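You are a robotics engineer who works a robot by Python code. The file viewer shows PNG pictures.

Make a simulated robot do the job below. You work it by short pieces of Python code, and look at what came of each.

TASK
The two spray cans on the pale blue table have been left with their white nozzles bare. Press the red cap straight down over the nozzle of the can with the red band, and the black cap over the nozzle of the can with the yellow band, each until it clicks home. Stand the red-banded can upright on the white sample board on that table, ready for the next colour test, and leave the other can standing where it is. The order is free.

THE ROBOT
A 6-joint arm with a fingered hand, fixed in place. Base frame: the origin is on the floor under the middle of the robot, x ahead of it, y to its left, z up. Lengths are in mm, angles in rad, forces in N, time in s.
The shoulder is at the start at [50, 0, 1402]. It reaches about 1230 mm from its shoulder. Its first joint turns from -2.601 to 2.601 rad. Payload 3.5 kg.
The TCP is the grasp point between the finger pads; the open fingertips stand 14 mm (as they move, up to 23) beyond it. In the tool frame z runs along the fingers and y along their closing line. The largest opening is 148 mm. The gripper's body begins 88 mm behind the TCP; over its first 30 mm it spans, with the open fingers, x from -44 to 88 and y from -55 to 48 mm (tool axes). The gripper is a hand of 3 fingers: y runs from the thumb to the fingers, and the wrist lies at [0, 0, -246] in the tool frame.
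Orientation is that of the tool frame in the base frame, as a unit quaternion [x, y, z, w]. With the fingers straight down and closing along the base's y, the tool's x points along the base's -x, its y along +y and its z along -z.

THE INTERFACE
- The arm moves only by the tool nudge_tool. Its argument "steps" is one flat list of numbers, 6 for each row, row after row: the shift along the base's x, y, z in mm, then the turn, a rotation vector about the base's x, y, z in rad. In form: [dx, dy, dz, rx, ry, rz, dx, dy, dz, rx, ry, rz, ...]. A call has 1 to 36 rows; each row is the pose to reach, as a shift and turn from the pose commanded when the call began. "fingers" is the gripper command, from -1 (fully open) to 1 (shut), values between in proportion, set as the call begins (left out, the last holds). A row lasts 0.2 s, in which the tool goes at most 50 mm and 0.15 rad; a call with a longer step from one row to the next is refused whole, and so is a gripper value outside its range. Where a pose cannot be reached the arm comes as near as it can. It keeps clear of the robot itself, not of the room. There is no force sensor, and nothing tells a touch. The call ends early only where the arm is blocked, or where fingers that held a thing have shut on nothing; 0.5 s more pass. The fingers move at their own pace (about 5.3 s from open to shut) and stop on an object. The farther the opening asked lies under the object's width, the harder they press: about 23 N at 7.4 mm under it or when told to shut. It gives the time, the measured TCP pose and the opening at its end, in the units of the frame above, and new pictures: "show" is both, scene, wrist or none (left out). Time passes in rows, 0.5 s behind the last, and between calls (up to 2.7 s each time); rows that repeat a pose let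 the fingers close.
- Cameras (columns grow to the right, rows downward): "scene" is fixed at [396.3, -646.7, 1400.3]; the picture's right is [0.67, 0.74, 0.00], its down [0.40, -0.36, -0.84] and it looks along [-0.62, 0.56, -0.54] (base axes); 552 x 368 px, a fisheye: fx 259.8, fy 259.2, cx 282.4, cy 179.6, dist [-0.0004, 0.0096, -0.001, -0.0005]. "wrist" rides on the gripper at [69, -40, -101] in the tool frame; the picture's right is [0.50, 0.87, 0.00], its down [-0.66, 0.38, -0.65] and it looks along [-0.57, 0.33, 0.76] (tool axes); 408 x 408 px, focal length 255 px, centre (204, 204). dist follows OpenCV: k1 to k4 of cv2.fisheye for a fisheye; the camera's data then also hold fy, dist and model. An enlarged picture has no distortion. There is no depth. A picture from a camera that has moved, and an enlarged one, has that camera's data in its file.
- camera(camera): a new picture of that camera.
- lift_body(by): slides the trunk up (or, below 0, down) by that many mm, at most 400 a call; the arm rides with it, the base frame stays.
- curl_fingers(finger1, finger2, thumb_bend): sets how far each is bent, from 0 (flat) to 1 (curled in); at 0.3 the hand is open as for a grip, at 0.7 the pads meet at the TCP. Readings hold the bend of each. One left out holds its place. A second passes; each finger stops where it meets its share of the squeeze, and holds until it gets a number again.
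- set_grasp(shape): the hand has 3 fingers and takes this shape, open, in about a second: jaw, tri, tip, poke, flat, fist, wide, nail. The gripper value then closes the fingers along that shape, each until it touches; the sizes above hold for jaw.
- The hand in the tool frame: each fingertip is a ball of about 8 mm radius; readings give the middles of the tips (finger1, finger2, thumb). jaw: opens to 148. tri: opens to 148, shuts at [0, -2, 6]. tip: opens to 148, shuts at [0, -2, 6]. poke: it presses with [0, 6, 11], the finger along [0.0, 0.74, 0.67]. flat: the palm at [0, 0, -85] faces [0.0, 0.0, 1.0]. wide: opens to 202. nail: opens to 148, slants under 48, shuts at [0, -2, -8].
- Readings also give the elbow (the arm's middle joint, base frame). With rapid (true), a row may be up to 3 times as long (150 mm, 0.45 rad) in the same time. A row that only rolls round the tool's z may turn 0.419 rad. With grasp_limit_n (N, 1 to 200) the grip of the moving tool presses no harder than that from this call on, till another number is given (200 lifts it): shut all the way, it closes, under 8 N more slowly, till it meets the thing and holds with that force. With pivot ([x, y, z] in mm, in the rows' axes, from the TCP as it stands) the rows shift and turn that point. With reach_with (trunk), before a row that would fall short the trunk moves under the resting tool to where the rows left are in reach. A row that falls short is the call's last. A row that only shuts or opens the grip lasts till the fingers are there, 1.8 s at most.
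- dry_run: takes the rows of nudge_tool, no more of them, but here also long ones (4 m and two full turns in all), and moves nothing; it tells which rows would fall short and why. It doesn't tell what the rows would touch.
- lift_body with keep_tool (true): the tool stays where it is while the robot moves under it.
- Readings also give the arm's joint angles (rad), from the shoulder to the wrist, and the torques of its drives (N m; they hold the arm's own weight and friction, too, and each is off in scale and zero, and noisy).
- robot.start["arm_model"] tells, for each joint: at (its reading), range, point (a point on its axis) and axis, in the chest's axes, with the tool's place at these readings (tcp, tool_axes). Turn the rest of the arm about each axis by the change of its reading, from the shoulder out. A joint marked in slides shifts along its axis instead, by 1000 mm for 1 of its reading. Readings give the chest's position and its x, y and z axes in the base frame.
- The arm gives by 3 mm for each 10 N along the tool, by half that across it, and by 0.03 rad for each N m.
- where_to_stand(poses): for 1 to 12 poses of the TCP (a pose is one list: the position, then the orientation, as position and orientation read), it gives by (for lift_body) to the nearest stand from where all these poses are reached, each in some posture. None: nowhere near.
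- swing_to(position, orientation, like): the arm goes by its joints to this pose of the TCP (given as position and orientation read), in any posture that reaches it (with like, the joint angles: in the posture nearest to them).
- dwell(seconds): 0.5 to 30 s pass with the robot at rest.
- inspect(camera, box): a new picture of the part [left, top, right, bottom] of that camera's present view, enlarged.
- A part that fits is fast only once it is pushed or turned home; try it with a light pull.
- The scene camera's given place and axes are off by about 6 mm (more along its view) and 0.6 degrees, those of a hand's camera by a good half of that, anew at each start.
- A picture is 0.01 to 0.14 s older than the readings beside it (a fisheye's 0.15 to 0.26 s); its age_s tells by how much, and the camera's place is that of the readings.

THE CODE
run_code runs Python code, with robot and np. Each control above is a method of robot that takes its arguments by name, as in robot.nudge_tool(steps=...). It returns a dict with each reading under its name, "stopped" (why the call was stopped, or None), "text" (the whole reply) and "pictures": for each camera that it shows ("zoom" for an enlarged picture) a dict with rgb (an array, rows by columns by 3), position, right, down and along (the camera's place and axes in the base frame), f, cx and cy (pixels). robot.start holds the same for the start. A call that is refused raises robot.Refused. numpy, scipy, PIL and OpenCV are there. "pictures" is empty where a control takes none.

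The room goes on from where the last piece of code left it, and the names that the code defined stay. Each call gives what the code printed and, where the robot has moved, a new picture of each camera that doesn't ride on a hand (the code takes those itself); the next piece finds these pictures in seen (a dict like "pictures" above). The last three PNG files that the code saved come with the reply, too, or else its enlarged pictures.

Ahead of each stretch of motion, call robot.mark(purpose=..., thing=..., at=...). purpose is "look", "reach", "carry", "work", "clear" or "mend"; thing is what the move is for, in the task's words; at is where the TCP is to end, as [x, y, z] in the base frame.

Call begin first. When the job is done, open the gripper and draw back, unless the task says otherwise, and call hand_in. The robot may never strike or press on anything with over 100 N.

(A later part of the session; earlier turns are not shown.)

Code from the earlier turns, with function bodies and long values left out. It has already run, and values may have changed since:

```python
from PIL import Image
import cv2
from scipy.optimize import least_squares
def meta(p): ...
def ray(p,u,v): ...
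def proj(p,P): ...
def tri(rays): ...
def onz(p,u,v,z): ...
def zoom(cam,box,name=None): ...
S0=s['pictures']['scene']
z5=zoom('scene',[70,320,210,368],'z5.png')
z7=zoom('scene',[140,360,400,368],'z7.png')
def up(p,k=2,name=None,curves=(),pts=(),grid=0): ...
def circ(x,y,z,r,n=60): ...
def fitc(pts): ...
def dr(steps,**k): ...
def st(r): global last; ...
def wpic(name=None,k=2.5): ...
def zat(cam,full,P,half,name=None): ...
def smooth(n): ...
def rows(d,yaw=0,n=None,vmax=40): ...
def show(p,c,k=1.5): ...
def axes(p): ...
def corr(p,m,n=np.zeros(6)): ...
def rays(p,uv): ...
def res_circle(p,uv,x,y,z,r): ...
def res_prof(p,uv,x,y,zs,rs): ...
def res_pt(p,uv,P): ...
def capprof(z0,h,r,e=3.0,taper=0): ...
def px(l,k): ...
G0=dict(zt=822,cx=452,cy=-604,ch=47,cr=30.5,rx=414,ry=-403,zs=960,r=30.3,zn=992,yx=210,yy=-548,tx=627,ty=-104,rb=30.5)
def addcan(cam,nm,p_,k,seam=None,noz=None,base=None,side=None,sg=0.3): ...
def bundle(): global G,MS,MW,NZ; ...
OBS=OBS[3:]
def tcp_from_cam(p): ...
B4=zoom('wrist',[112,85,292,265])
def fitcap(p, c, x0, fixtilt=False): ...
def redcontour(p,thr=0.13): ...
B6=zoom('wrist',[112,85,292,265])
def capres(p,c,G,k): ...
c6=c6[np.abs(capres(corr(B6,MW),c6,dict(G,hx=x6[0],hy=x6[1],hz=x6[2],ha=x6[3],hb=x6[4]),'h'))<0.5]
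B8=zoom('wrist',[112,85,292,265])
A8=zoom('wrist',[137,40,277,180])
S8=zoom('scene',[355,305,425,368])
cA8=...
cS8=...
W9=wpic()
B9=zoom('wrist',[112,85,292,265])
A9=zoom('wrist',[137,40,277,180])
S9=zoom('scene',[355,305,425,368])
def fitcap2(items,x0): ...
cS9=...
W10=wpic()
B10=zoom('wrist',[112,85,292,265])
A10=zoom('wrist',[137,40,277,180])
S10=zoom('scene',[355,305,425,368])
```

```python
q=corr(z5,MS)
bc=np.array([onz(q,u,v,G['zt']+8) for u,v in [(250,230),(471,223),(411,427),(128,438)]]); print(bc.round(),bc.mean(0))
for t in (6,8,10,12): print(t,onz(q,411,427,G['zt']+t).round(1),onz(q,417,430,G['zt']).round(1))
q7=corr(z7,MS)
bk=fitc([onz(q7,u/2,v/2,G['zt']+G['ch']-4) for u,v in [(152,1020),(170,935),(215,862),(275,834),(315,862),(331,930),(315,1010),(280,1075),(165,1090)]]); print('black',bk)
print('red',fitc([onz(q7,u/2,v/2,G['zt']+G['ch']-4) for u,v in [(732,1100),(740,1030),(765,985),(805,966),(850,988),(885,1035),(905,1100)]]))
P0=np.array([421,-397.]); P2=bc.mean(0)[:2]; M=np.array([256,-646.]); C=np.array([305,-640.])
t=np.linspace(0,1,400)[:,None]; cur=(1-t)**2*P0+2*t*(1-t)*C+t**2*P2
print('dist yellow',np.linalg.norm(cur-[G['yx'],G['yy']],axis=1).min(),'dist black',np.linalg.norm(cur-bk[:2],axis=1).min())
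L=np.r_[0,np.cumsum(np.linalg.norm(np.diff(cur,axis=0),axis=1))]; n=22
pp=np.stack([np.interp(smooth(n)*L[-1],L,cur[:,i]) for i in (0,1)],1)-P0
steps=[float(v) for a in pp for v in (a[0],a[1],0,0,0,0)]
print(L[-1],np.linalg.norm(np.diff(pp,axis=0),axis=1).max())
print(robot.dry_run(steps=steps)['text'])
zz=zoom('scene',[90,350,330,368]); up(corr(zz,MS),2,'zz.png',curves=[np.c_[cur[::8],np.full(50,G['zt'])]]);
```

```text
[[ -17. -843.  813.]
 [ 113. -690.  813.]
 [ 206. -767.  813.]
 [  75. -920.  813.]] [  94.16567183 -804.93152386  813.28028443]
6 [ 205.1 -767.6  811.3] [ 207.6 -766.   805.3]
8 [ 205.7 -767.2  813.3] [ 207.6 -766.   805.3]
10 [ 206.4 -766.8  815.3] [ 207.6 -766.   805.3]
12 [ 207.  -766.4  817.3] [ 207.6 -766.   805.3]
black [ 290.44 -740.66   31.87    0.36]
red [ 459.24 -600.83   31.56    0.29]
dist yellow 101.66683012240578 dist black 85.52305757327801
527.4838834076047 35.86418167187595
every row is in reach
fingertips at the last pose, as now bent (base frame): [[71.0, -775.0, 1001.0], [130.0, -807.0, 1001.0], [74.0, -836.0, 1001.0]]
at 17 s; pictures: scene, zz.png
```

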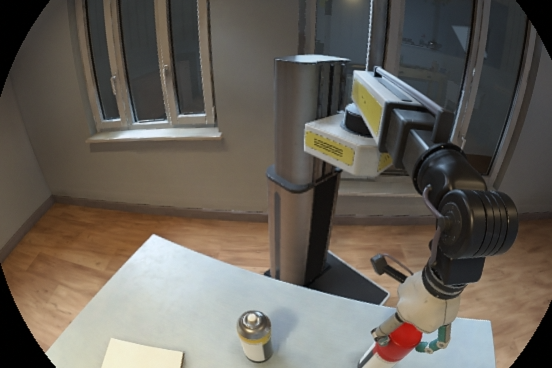

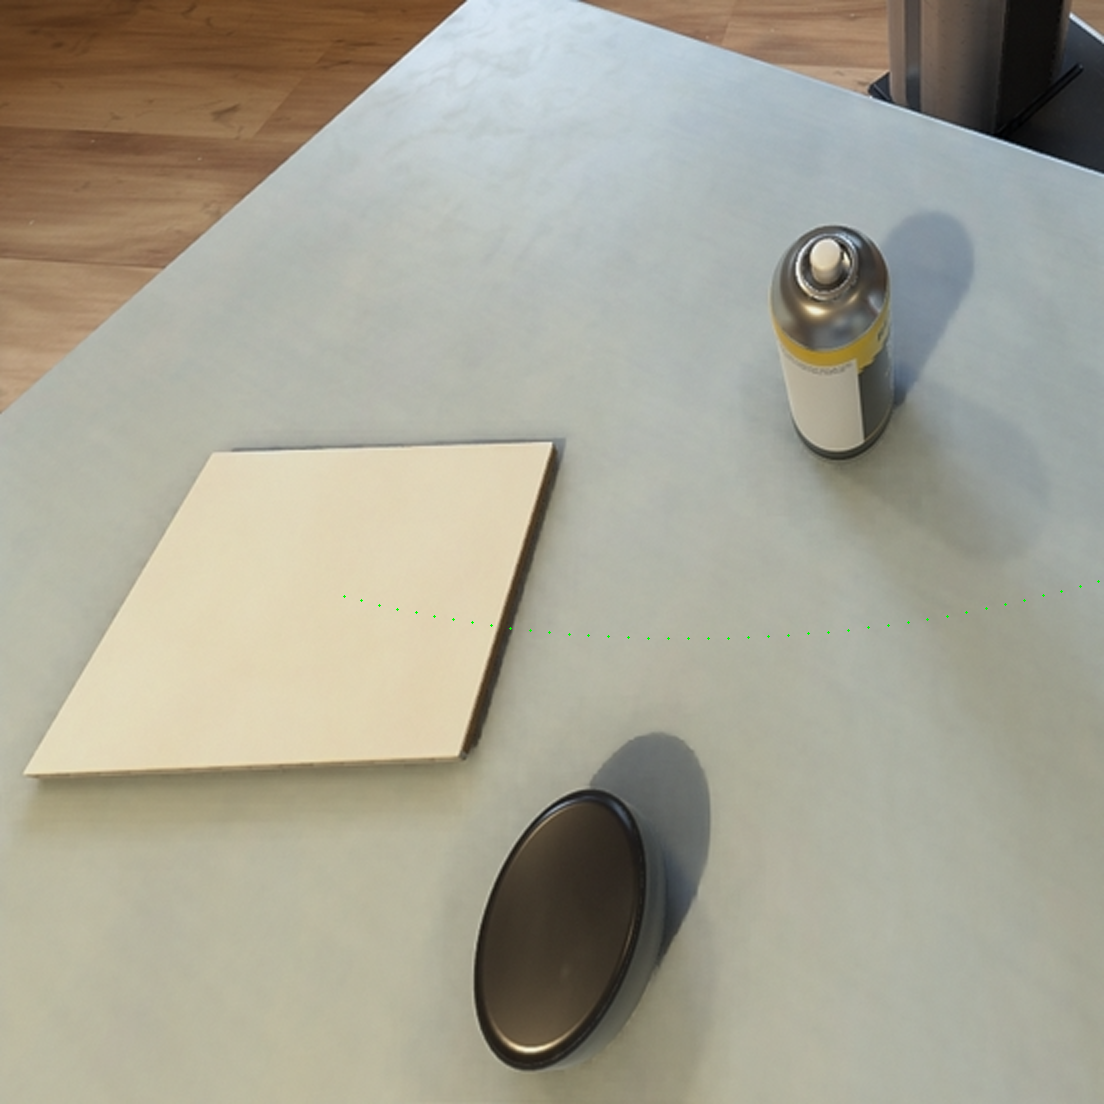

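```python
best=None
for cx_ in range(290,400,4):
    for cy_ in range(-660,-540,4):
        C=np.array([cx_,cy_],float); cur=(1-t)**2*P0+2*t*(1-t)*C+t**2*P2
        m=min(np.linalg.norm(cur-[G['yx'],G['yy']],axis=1).min(),np.linalg.norm(cur-bk[:2],axis=1).min())
        if best is None or m>best[0]: best=(m,C,cur)
m,C,cur=best; print(m,C)
L=np.r_[0,np.cumsum(np.linalg.norm(np.diff(cur,axis=0),axis=1))]; n=22
pp=np.stack([np.interp(smooth(n)*L[-1],L,cur[:,i]) for i in (0,1)],1)-P0
steps=[float(v) for a in pp for v in (a[0],a[1],0,0,0,0)]
assert m>92
robot.mark(purpose='carry',thing='red-banded can',at=[91,-807,1004])
r11=st(robot.lift_body(by=24))
B11=zoom('wrist',[112,85,292,265])
def topedge(p):
    a=p['rgb'].astype(float)[:,195:220].mean(1); sc=(a[:,0]-a[:,1])/(a[:,0]+a[:,1]+1); return np.where(sc>.13)[0].max()
print(topedge(B6),topedge(B9),topedge(B10),topedge(B11))
if abs(topedge(B10)-topedge(B11))<=3 and r11['grip_width']>57:
    r12=st(robot.nudge_tool(steps=steps))
    W12=wpic('w12.png'); B12=zoom('wrist',[112,85,292,265]); print(topedge(B12), tcp_from_cam(W12)[0])
    S12=zat('scene',corr(S0,MS),[94,-805,920],55); up(S12,2,'s12.png',grid=50)
```

```text
94.47802221209426 [ 358. -552.]
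{'clock': 17.7, 'position': [417.5, -398.4, 1030.3], 'orientation': [0.254, 0.967, 0.001, 0.001], 'grip_width': 61.1, 'bend': [0.55, 0.53, 0.54], 'fingertips': [[32.7, 17.8, 4.9], [-34.3, 19.2, 4.8], [0.3, -34.0, 5.3]], 'joint angles': [0.827, 0.0, 0.051, 0.051, 0.002, -1.569, -1.883], 'joint torques': [-0.09, -0.03, -0.13, -0.15, -0.03, -0.02, 0.0], 'chest position': [0.4, -0.3, 1275.9], 'stopped': None}
354 374 361 361
{'clock': 22.4, 'position': [91.4, -807.6, 1030.8], 'orientation': [0.254, 0.967, 0.001, 0.001], 'grip_width': 61.0, 'bend': [0.55, 0.53, 0.54], 'fingertips': [[32.0, 17.7, 4.4], [-35.1, 20.2, 5.2], [-0.7, -35.2, 5.1]], 'joint angles': [1.52, 0.0, 0.185, 0.185, 0.002, -1.571, -2.576], 'joint torques': [-0.11, -0.01, -0.46, -0.31, -0.07, 0.07, 0.0], 'chest position': [0.2, -0.6, 1276.1], 'stopped': None}
362 [  91.60786629 -808.88741856 1029.88132162]
at 22 s; pictures: scene, w12.png, s12.png
```

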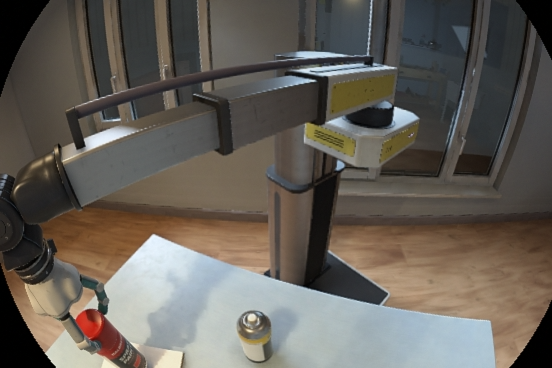

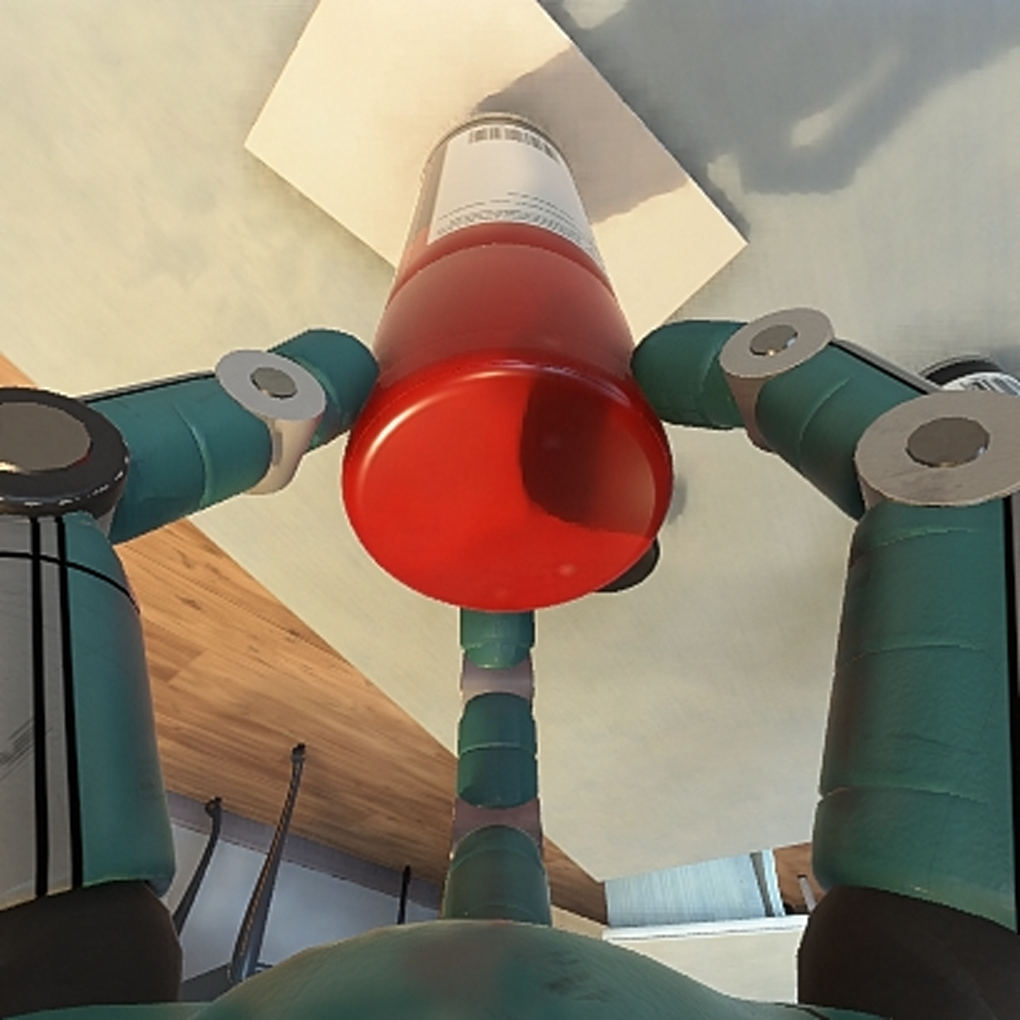

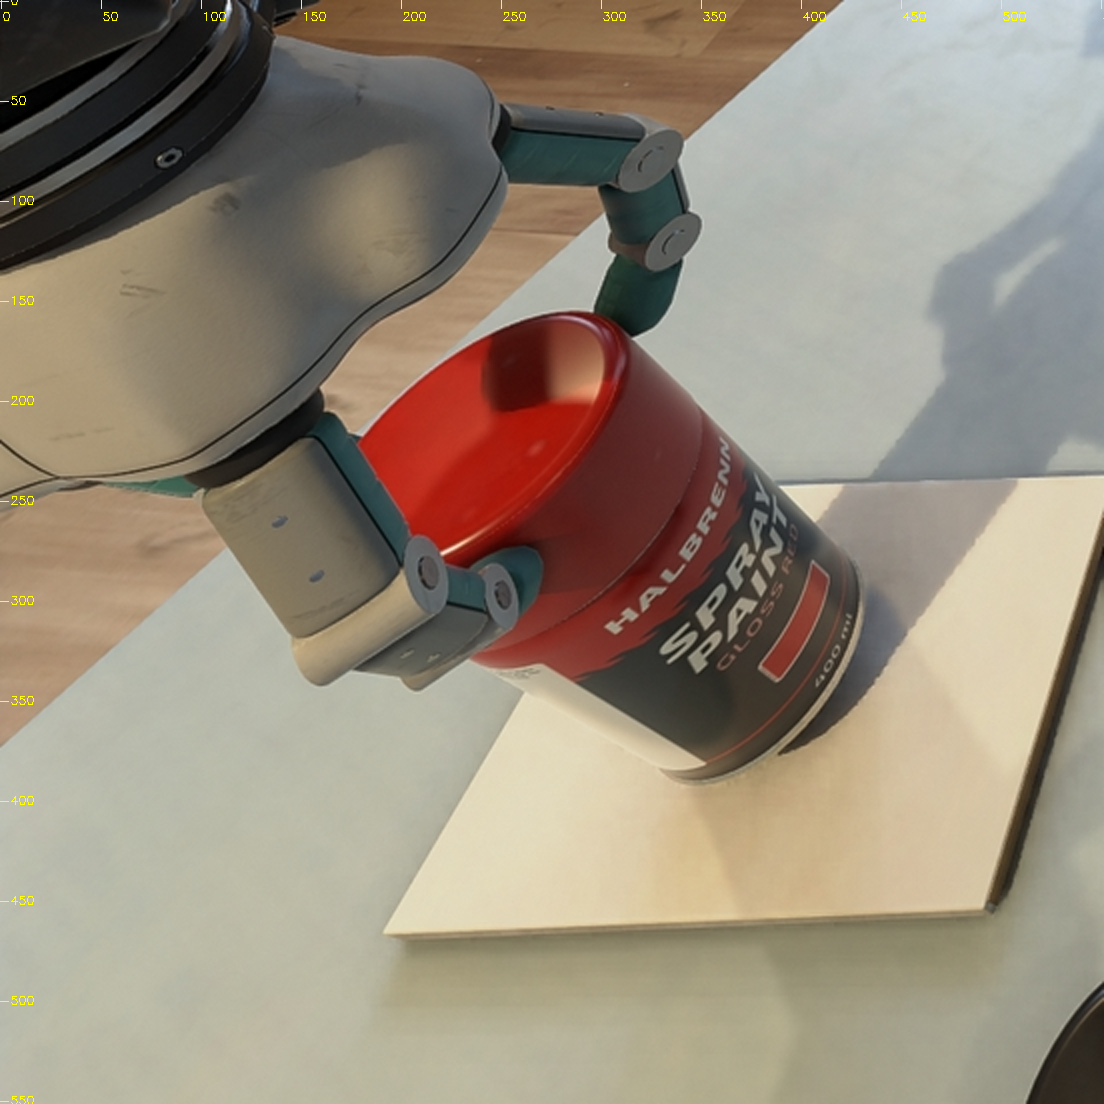

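```python
Sc=zat('scene',corr(S0,MS),[75,-920,810],40)
q=corr(S12,MS)
for a,b in (((384,933),(404,940)),((986,909),(997,912))):
    def f(x): return np.r_[proj(q,[x[0],x[1],G['zt']+x[2]])[0]-px(a,2),proj(q,[x[0],x[1],G['zt']])[0]-px(b,2)]
    print(least_squares(f,[100,-850,8]).x)
qw=corr(W12,MW); q5=corr(z5,MS)
print(tri([ray(qw,*px((245,147),2.5)),ray(q,*px((384,933),2))]), tri([ray(qw,*px((747,243),2.5)),ray(q5,471,223)]))
for p_ in (B6,B9,B10,B12):
    c=redcontour(p_); c=c[c[:,1]>215][::3]
    x=fitcap(corr(p_,MW),c,tcp_from_cam(p_)[0]-[0,0,42],True); print('   rel',np.round(x[:3]-tcp_from_cam(p_)[0],1))
up(Sc,2,'sc.png',grid=50);
```

```text
[  76.7427888  -918.45846222   11.38171334]
[ 206.12621755 -766.5809236    10.67154264]
(array([  77.88534986, -918.72623728,  819.24616566]), [1.3706437921109493, 1.3706437921106194]) (array([ 115.84162371, -690.87773606,  816.96311729]), [1.4648186852471399, 1.4648186852471703])
cap bottom [ 421.5 -395.2  994.3] tilt rx,ry (deg) [-0.  0.] sd [0.09 0.02 0.07 0.01 0.01] rms 0.7
   rel [  3.3   3.9 -46.3]
cap bottom [ 420.4 -395.5  952. ] tilt rx,ry (deg) [0. 0.] sd [0.08 0.02 0.06 0.01 0.01] rms 0.65
   rel [  3.7   2.5 -40. ]
cap bottom [ 421.  -397.1  960.9] tilt rx,ry (deg) [-0.  0.] sd [0.12 0.03 0.09 0.01 0.01] rms 1.34
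   rel [  2.8   2.3 -43.5]
cap bottom [  94.6 -806.9  986.6] tilt rx,ry (deg) [-0.  0.] sd [0.09 0.02 0.07 0.01 0.01] rms 1.5
   rel [  3.    2.  -43.3]
at 22 s; pictures: sc.png
```

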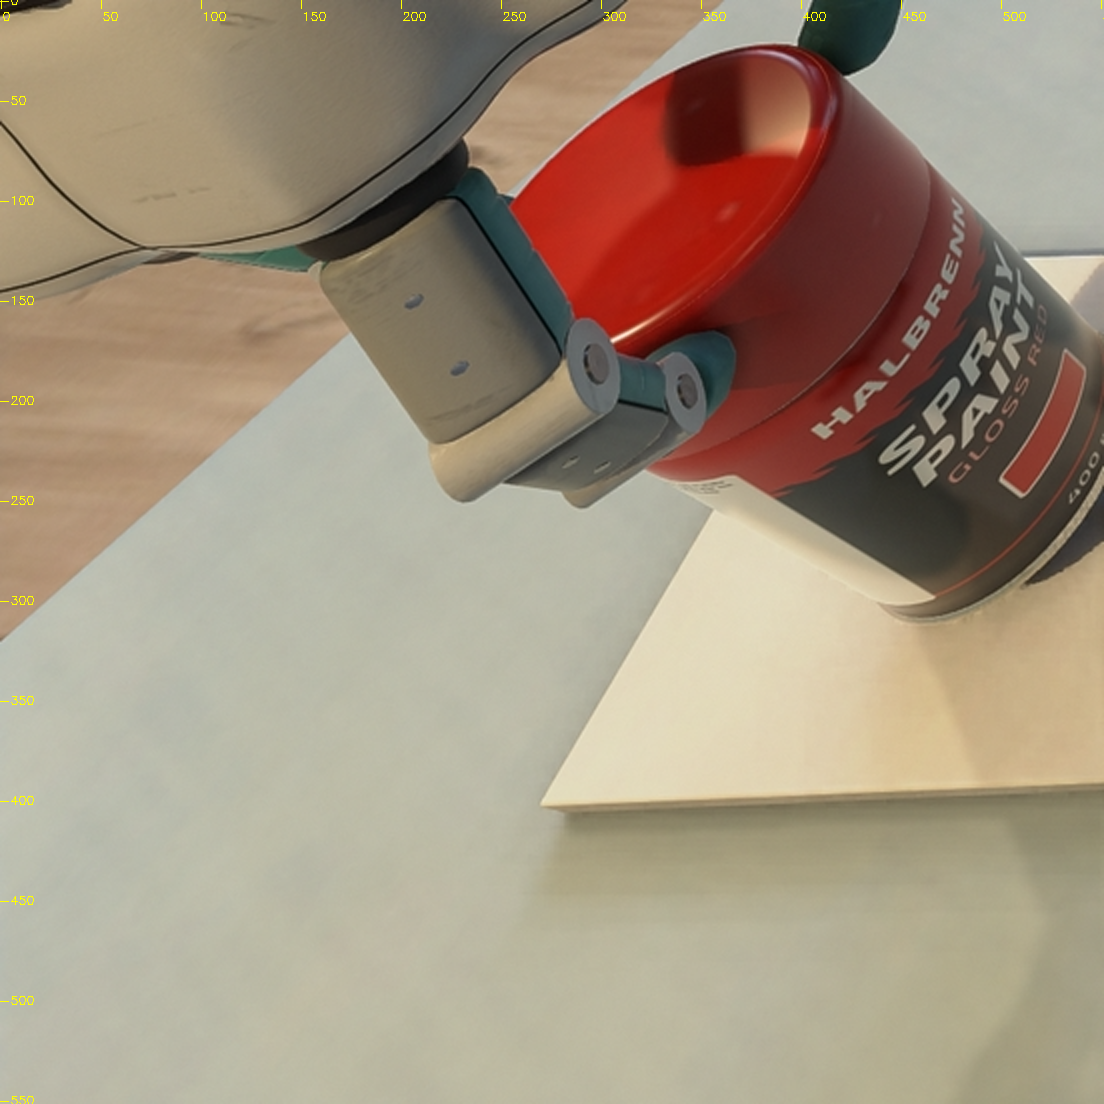

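```python
robot.mark(purpose='carry',thing='red-banded can',at=[91,-808,1005])
r13=st(robot.lift_body(by=-25))
W13=wpic('w13.png'); B13=zoom('wrist',[112,85,292,265]); print(topedge(B13), tcp_from_cam(W13)[0])
S13=zat('scene',corr(S0,MS),[94,-805,920],55); up(S13,2,'s13.png',grid=50);
```

```text
{'clock': 23.4, 'position': [91.1, -808.0, 1006.7], 'orientation': [0.254, 0.967, -0.002, 0.001], 'grip_width': 61.2, 'bend': [0.55, 0.54, 0.54], 'fingertips': [[31.4, 16.6, 4.0], [-35.4, 17.9, 4.7], [0.3, -35.8, 5.2]], 'joint angles': [1.52, 0.0, 0.185, 0.185, 0.002, -1.567, -2.576], 'joint torques': [-1.1, -0.03, -3.52, -3.17, 0.3, -1.22, -0.01], 'chest position': [0.1, 0.8, 1251.3], 'stopped': None}
366 [  90.76768697 -809.00007359 1007.44257529]
at 23 s; pictures: scene, w13.png, s13.png
```

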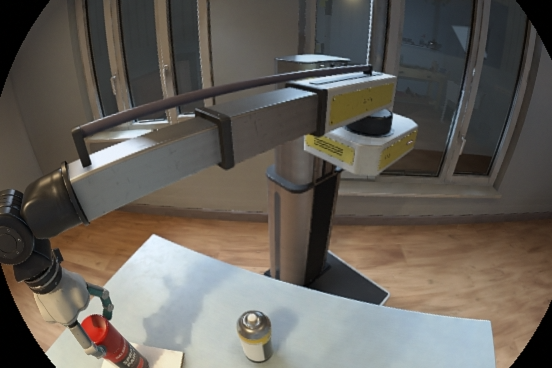

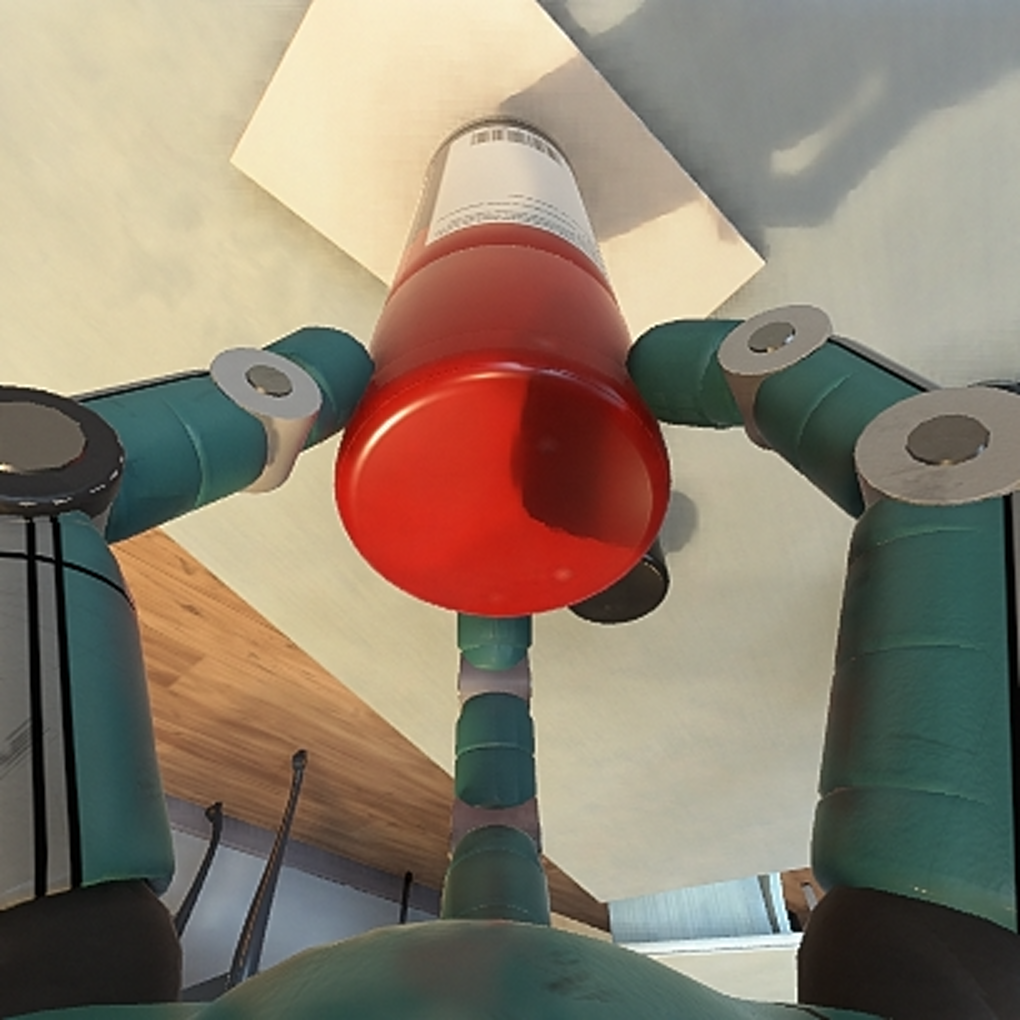

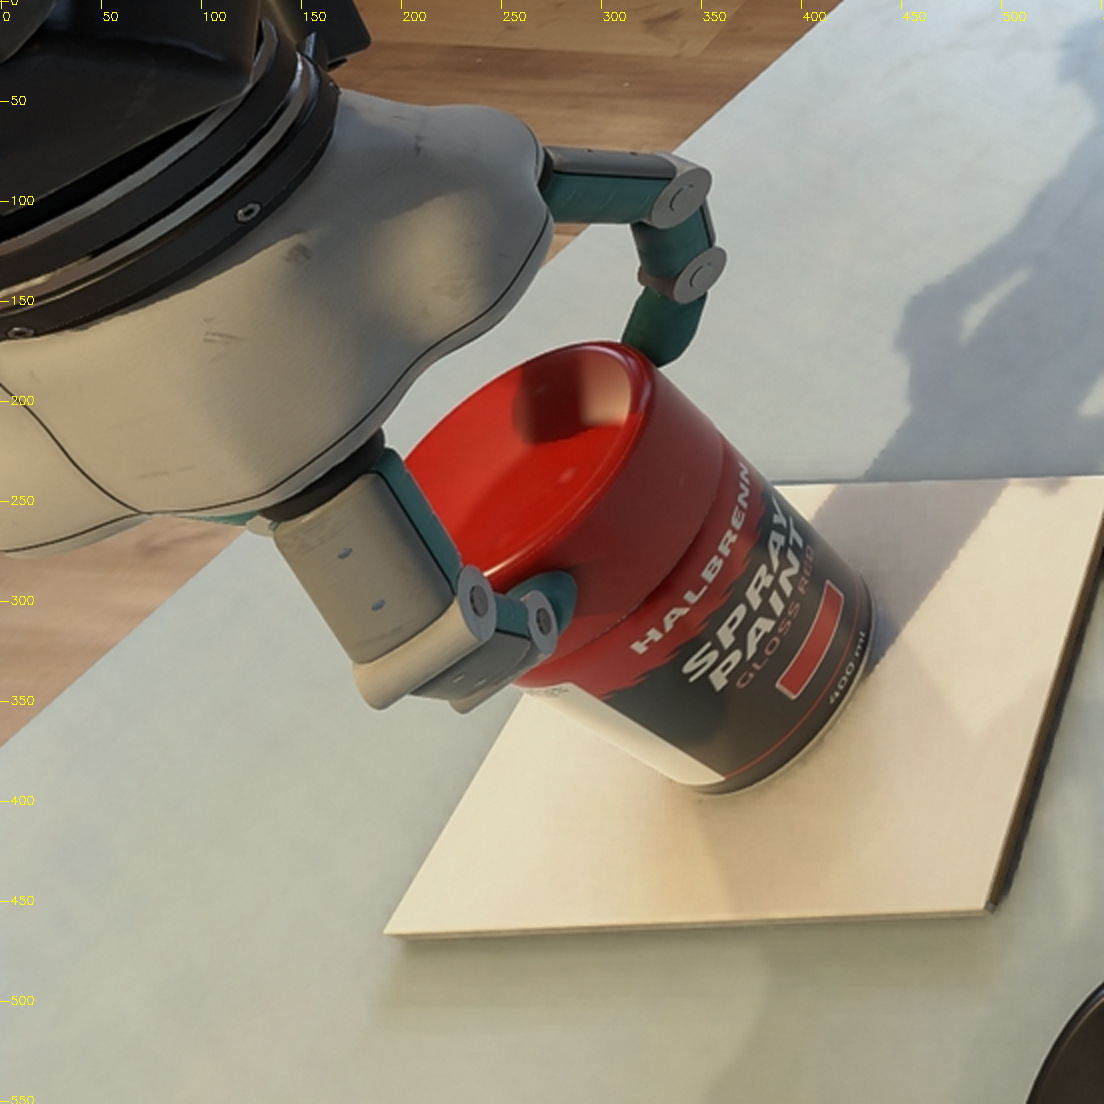

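```python
# underside of the arm, from the present scene picture
qs=corr(seen['scene'],MS); a=-1.52; dvec=np.array([np.cos(a),np.sin(a),0]); nvec=np.array([-dvec[1],dvec[0],0])
for uv in [(40,223),(78,210),(150,182),(222,155),(325,122),(370,163)]:
    o,d=ray(qs,*uv); tt=((np.array([50,0,0])+nvec*28-o)@nvec)/(d@nvec); P=o+d*tt; print(uv,'radial',round((P-[50,0,0])@dvec),'below axis',round(1252-P[2]))
robot.mark(purpose='clear',thing='red-banded can',at=[91,-808,1050])
r14=st(robot.nudge_tool(steps=[0,0,0,0,0,0],fingers=-0.4))
if r14['grip_width']>80:
    r15=st(robot.lift_body(by=45))
    W15=wpic('w15.png'); K15=zat('wrist',corr(W15,MW),[290,-741,835],40)
    robot.mark(purpose='reach',thing='black cap',at=[289,-742,838])
    t15=(tcp_from_cam(W15)[0]+np.array(r15['position']))/2
    r16=st(robot.nudge_tool(steps=rows(np.array([290,-742])-t15[:2],0.45)))
    W16=wpic('w16.png'); K16=zat('wrist',corr(W16,MW),[290,-741,835],55); print(tcp_from_cam(W16)[0])
    up(corr(K16,MW),2.5,'k16.png',curves=[circ(bk[0],bk[1],G['zt'],G['cr']),circ(bk[0],bk[1],G['zt']+47,G['cr'])],grid=50)
```

```text
(40, 223) radial 757 below axis 1
(78, 210) radial 706 below axis 7
(150, 182) radial 609 below axis 13
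(222, 155) radial 499 below axis 17
(325, 122) radial 255 below axis 29
(370, 163) radial -12 below axis 225
{'clock': 25.1, 'position': [91.5, -805.0, 1004.5], 'orientation': [0.254, 0.967, 0.001, 0.001], 'grip_width': 102.1, 'bend': [0.42, 0.42, 0.43], 'fingertips': [[50.3, 29.1, 5.9], [-51.3, 29.4, 6.0], [0.1, -60.6, 6.1]], 'joint angles': [1.52, 0.0, 0.183, 0.183, 0.002, -1.571, -2.576], 'joint torques': [0.13, -0.04, 0.05, 0.11, -0.03, 0.03, 0.0], 'chest position': [-0.1, -0.3, 1249.8], 'stopped': None}
{'clock': 26.3, 'position': [91.7, -806.4, 1050.0], 'orientation': [0.254, 0.967, 0.001, 0.001], 'grip_width': 102.1, 'bend': [0.42, 0.42, 0.43], 'fingertips': [[50.3, 29.1, 5.9], [-51.3, 29.4, 6.0], [0.1, -60.6, 6.1]], 'joint angles': [1.52, 0.0, 0.183, 0.183, 0.002, -1.571, -2.576], 'joint torques': [0.02, -0.05, -0.18, -0.06, -0.03, 0.01, 0.0], 'chest position': [-0.3, -0.5, 1296.6], 'stopped': None}
{'clock': 28.4, 'position': [290.4, -740.5, 1050.8], 'orientation': [0.033, 0.999, 0.0, -0.001], 'grip_width': 102.1, 'bend': [0.42, 0.42, 0.43], 'fingertips': [[50.3, 29.1, 5.9], [-51.3, 29.4, 6.0], [0.1, -60.6, 6.1]], 'joint angles': [1.257, 0.0, 0.169, 0.169, -0.003, -1.571, -2.765], 'joint torques': [-0.16, -0.05, 0.01, 0.13, -0.13, -0.03, -0.03], 'chest position': [-0.2, -0.3, 1296.6], 'stopped': None}
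[ 289.18789534 -740.06092271 1049.05717089]
at 28 s; pictures: scene, w15.png, w16.png, k16.png
```

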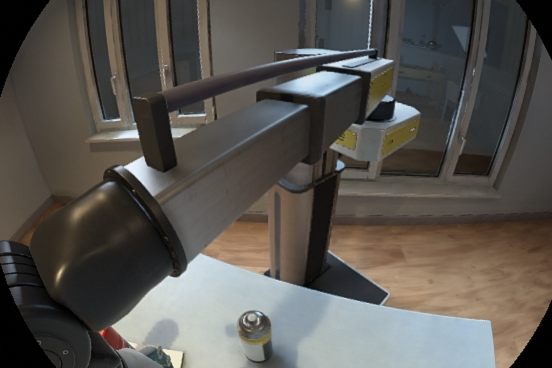

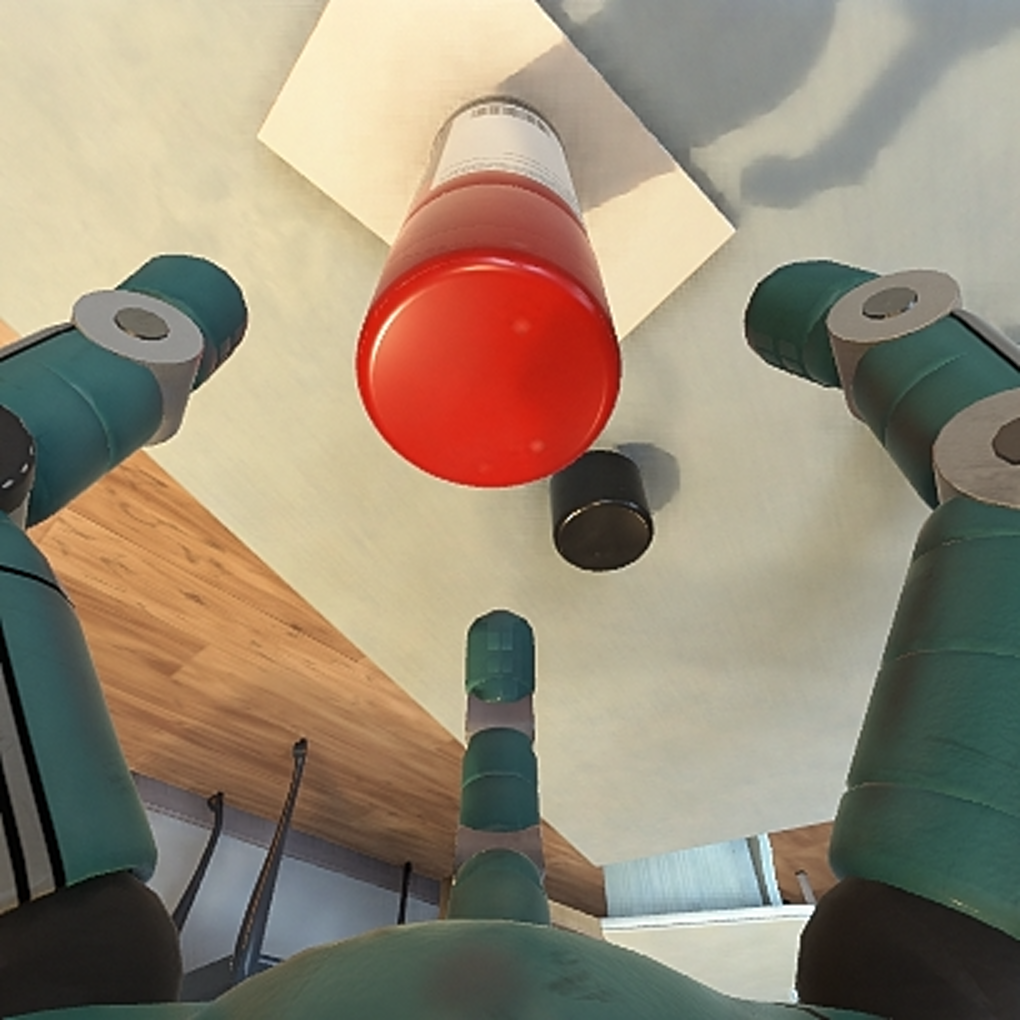

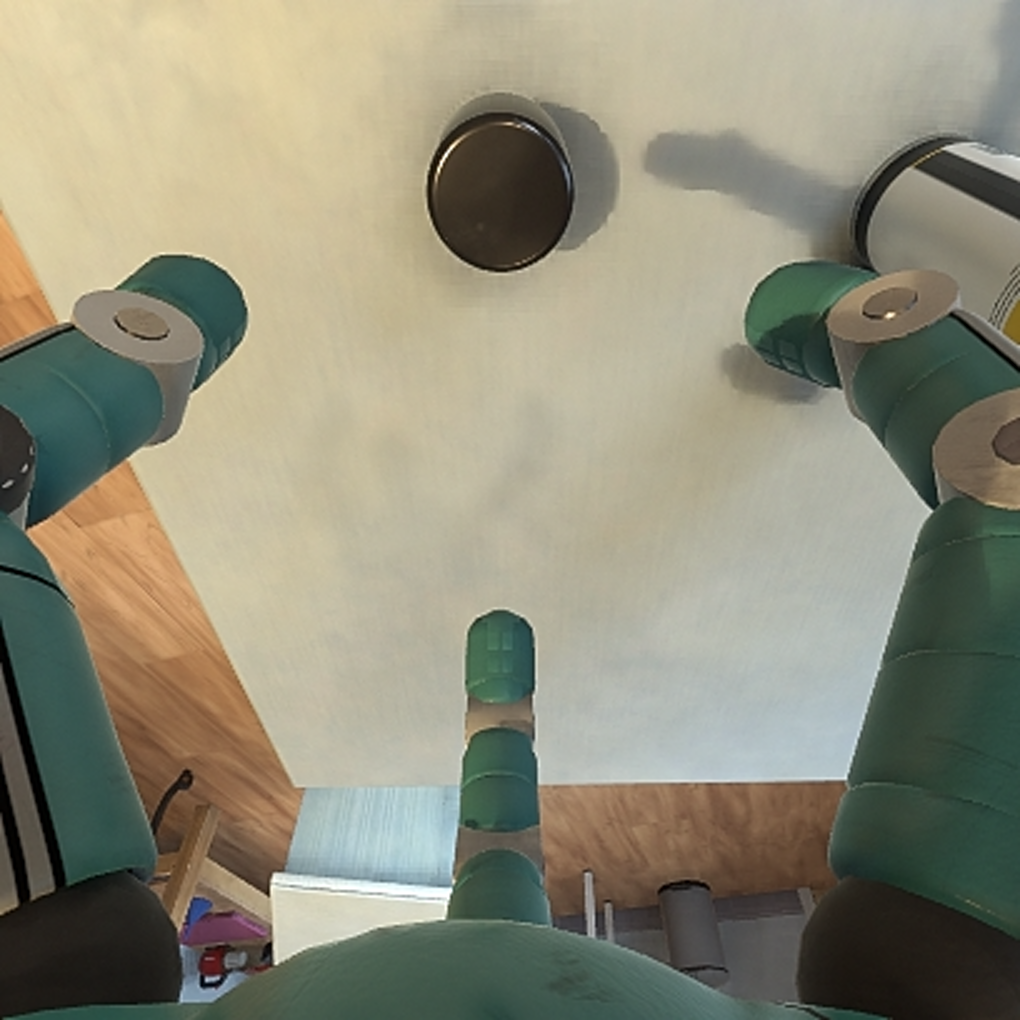

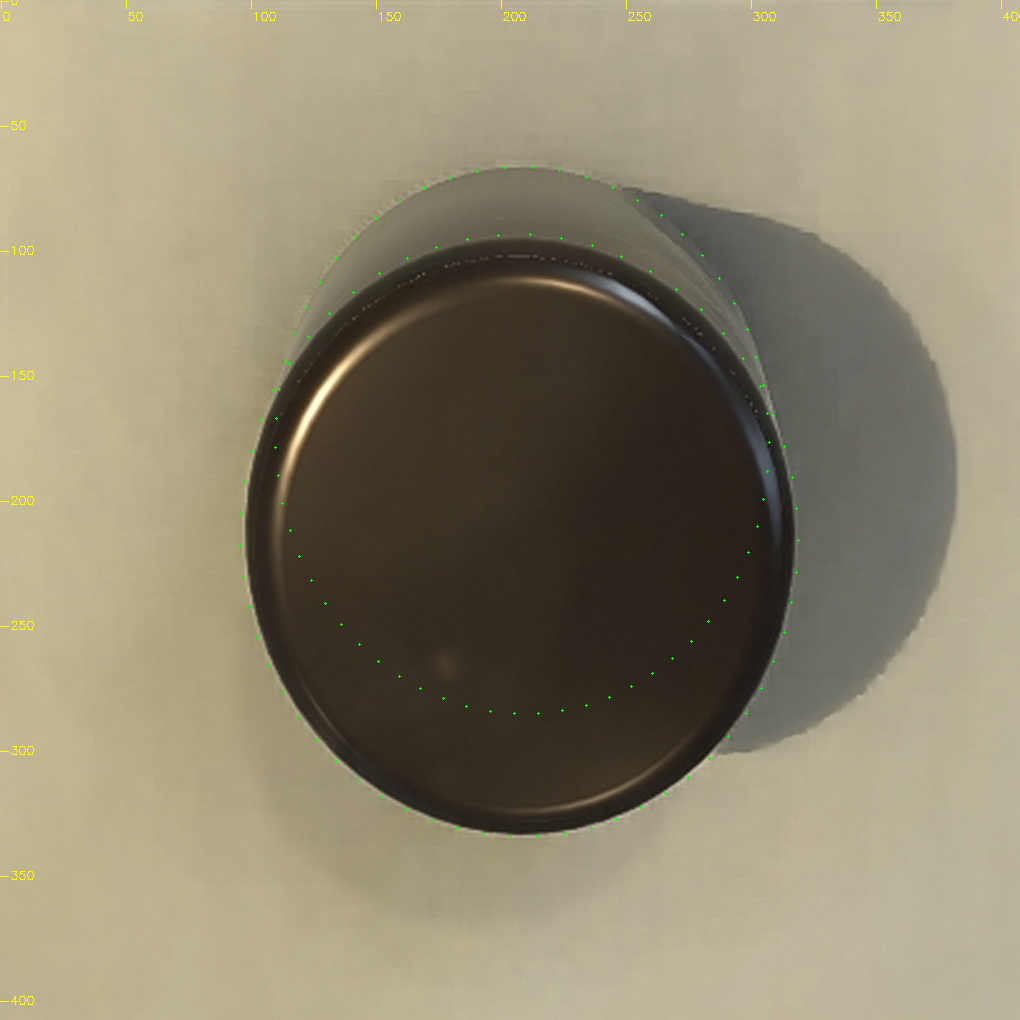

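```python
def blackcontour(p,thr=62):
    a=cv2.GaussianBlur(p['rgb'].astype(np.float32),(0,0),0.8)
    g=a.mean(2); teal=(a[...,1]-a[...,0])>12
    m=((g<thr)&~teal).astype(np.uint8)
    m=cv2.morphologyEx(m,cv2.MORPH_CLOSE,np.ones((7,7)))
    m=cv2.morphologyEx(m,cv2.MORPH_OPEN,cv2.getStructuringElement(cv2.MORPH_ELLIPSE,(21,21)))
    cs,_=cv2.findContours(m,cv2.RETR_EXTERNAL,cv2.CHAIN_APPROX_NONE)
    return max(cs,key=cv2.contourArea)[:,0,:].astype(float)
robot.mark(purpose='reach',thing='black cap',at=[290,-741,842])
r17=st(robot.lift_body(by=-208))
W17=wpic('w17.png'); B17=zoom('wrist',[112,85,292,265]); print(tcp_from_cam(W17)[0])
c=blackcontour(B17)[::8]
x17=fitcap(corr(B17,MW),c,[290,-741,805],True); print('rel',x17[:3]-tcp_from_cam(B17)[0])
x=fitcap(corr(B4,MW),redcontour(B4)[::5],[460,-601,805],True); print('centred red rel (tool)',tcp_from_cam(B4)[1].T@(x[:3]-tcp_from_cam(B4)[0]),'now',tcp_from_cam(B17)[1].T@(x17[:3]-tcp_from_cam(B17)[0]))
Image.fromarray(show(B17,c,2.5)).save('b17.png')
```

```text
{'clock': 31.1, 'position': [288.9, -740.6, 840.7], 'orientation': [0.033, 0.999, 0.0, -0.001], 'grip_width': 102.1, 'bend': [0.42, 0.42, 0.43], 'fingertips': [[50.3, 29.1, 5.9], [-51.3, 29.4, 6.0], [0.1, -60.6, 6.1]], 'joint angles': [1.258, 0.0, 0.169, 0.169, -0.003, -1.571, -2.765], 'joint torques': [0.23, -0.02, -0.1, -0.12, -0.03, 0.03, 0.0], 'chest position': [-0.8, 0.6, 1086.2], 'stopped': None}
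[ 289.91326421 -741.95086449  841.17865096]
cap bottom [ 294.6 -740.8  802.6] tilt rx,ry (deg) [ 0. -0.] sd [0.13 0.08 0.11 0.01 0.01] rms 22.08
rel [  4.72509511   1.15359995 -38.58869505]
cap bottom [ 460.8 -600.7  804.8] tilt rx,ry (deg) [0. 0.] sd [0.04 0.02 0.04 0.01 0.01] rms 2.21
centred red rel (tool) [-0.5374531   2.02223389 39.25231898] now [-4.69445124  1.48631694 38.57693085]
at 31 s; pictures: scene, w17.png, b17.png
```

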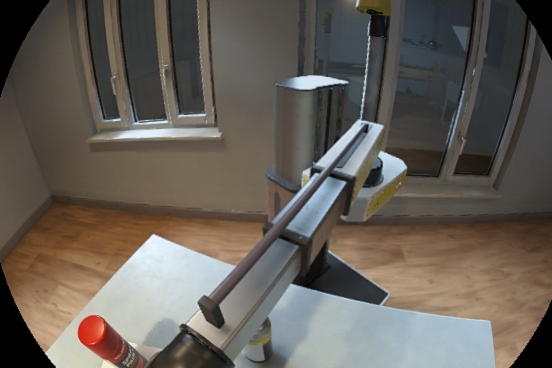

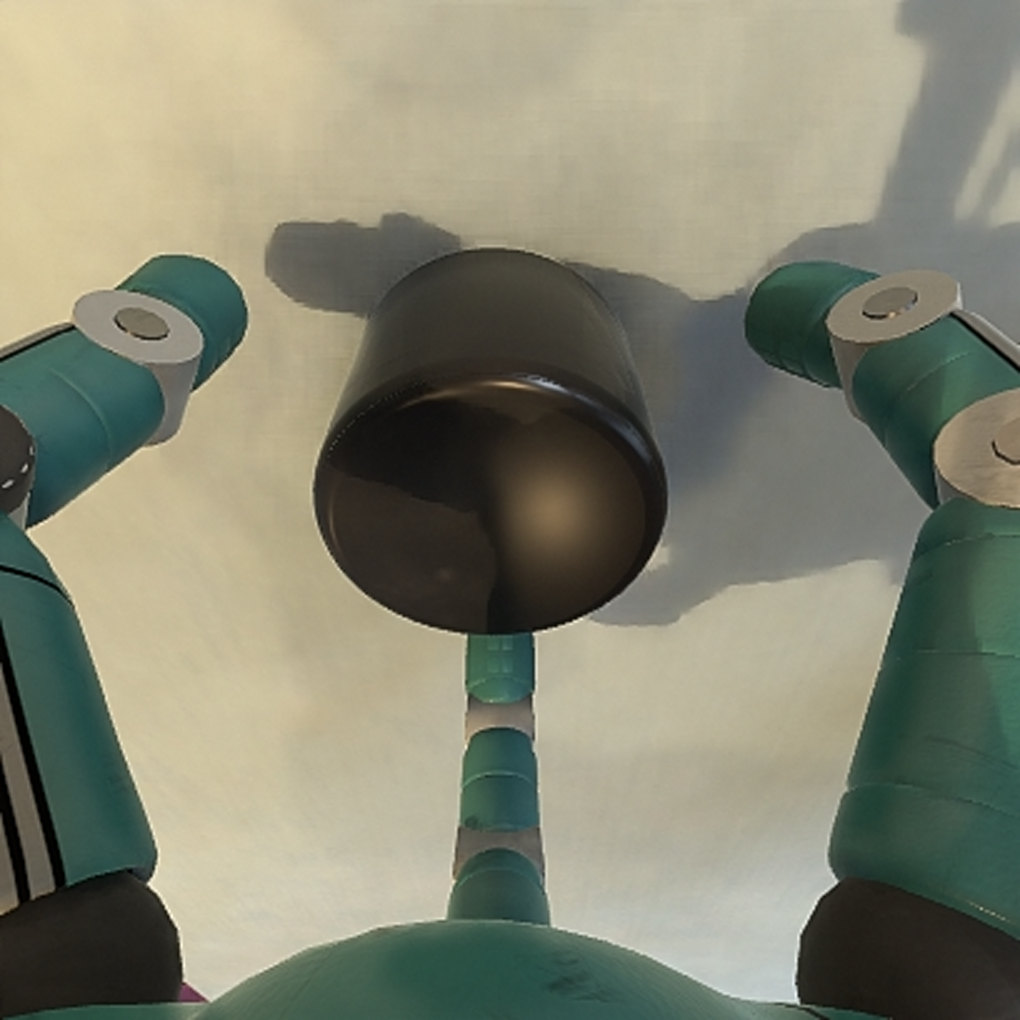

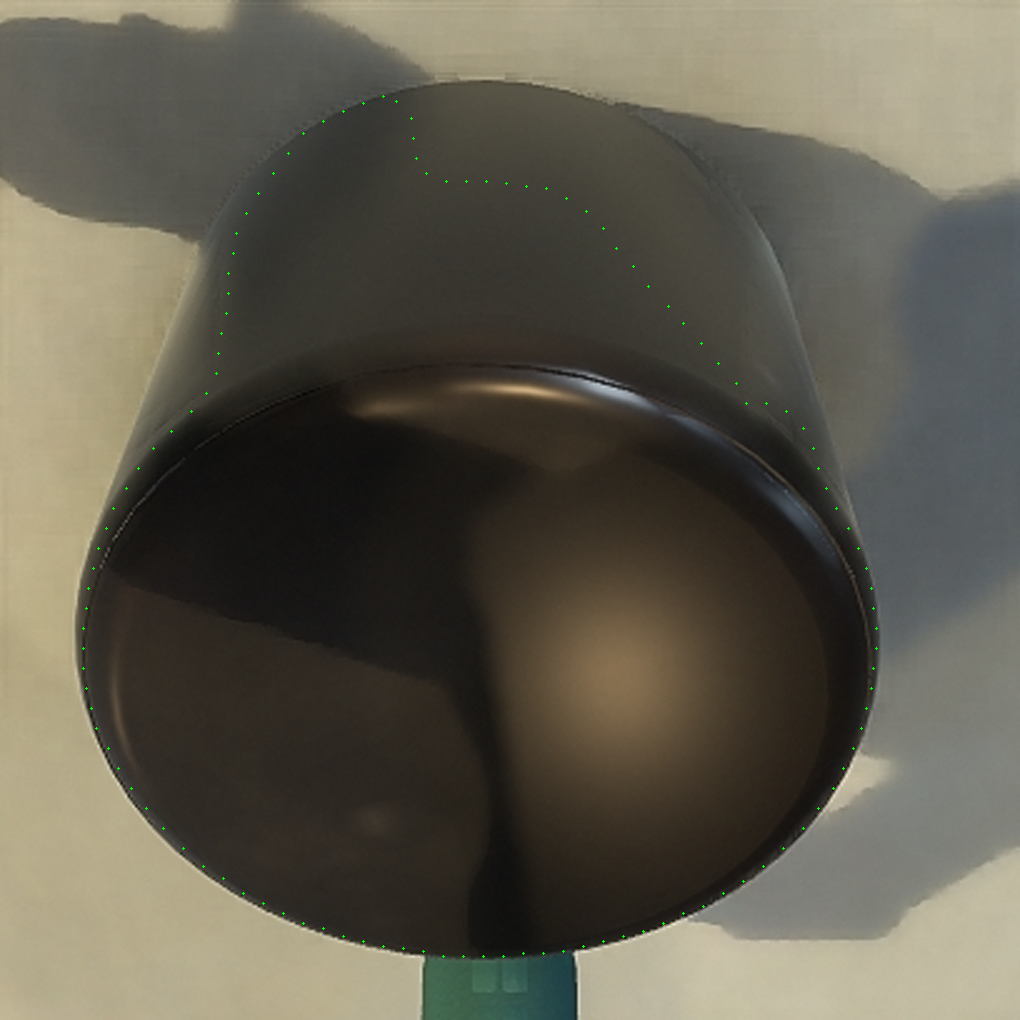

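```python
c=px([(485,80),(420,87),(350,108),(560,88),(620,108),(170,325),(135,425),(100,515),(75,635),(92,735),(150,825),(250,903),(370,948),(485,959),(610,944),(720,897),(810,825),(862,742),(880,640),(865,555),(820,415),(790,310)],2.5)
x17=fitcap(corr(B17,MW),c,[290,-741,805],True)
tc,Rt=tcp_from_cam(B17)
d=(x17[:3]-tc-Rt@np.array([-0.7,3.0,0]))[:2]; print('shift',d)
assert np.linalg.norm(d)<7
r18=st(robot.nudge_tool(steps=[float(d[0]),float(d[1]),0,0,0,0]*11,fingers=1))
B18=zoom('wrist',[112,85,292,265]); print(tcp_from_cam(B18)[0])
up(B18,2.5,'b18.png',grid=50)
if 56<r18['grip_width']<62.5:
    robot.mark(purpose='carry',thing='black cap',at=[210,-549,1042])
    r19=st(robot.lift_body(by=202))
    W19=wpic('w19.png'); B19=zoom('wrist',[112,85,292,265]); print(tcp_from_cam(B19)[0])
    up(B19,2.5,'b19.png',grid=50)
```

```text
cap bottom [ 291.1 -742.4  806. ] tilt rx,ry (deg) [-0. -0.] sd [0.09 0.06 0.1  0.01 0.01] rms 0.68
shift [ 0.26068125 -3.44679341]
{'clock': 33.6, 'position': [289.0, -745.2, 840.8], 'orientation': [0.033, 0.999, 0.0, -0.001], 'grip_width': 59.1, 'bend': [0.55, 0.54, 0.53], 'fingertips': [[30.2, 18.7, 6.2], [-31.7, 19.1, 6.4], [1.2, -38.0, 6.6]], 'joint angles': [1.258, 0.0, 0.171, 0.171, -0.003, -1.571, -2.766], 'joint torques': [-0.05, -0.02, -0.15, 0.31, -0.03, 0.03, 0.01], 'chest position': [-0.1, -0.2, 1088.2], 'stopped': None}
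[ 289.06884015 -745.02182473  841.21750681]
{'clock': 36.4, 'position': [289.6, -745.2, 1043.9], 'orientation': [0.033, 0.999, 0.0, -0.001], 'grip_width': 59.2, 'bend': [0.55, 0.54, 0.53], 'fingertips': [[31.4, 18.8, 5.2], [-31.7, 19.1, 6.4], [1.2, -38.0, 6.6]], 'joint angles': [1.258, 0.0, 0.171, 0.171, -0.003, -1.571, -2.766], 'joint torques': [-0.2, -0.01, 0.09, 0.24, -0.02, 0.0, 0.0], 'chest position': [0.6, -0.3, 1289.7], 'stopped': None}
[ 289.50232932 -746.17603391 1042.55649368]
at 36 s; pictures: scene, b18.png, w19.png, b19.png
```

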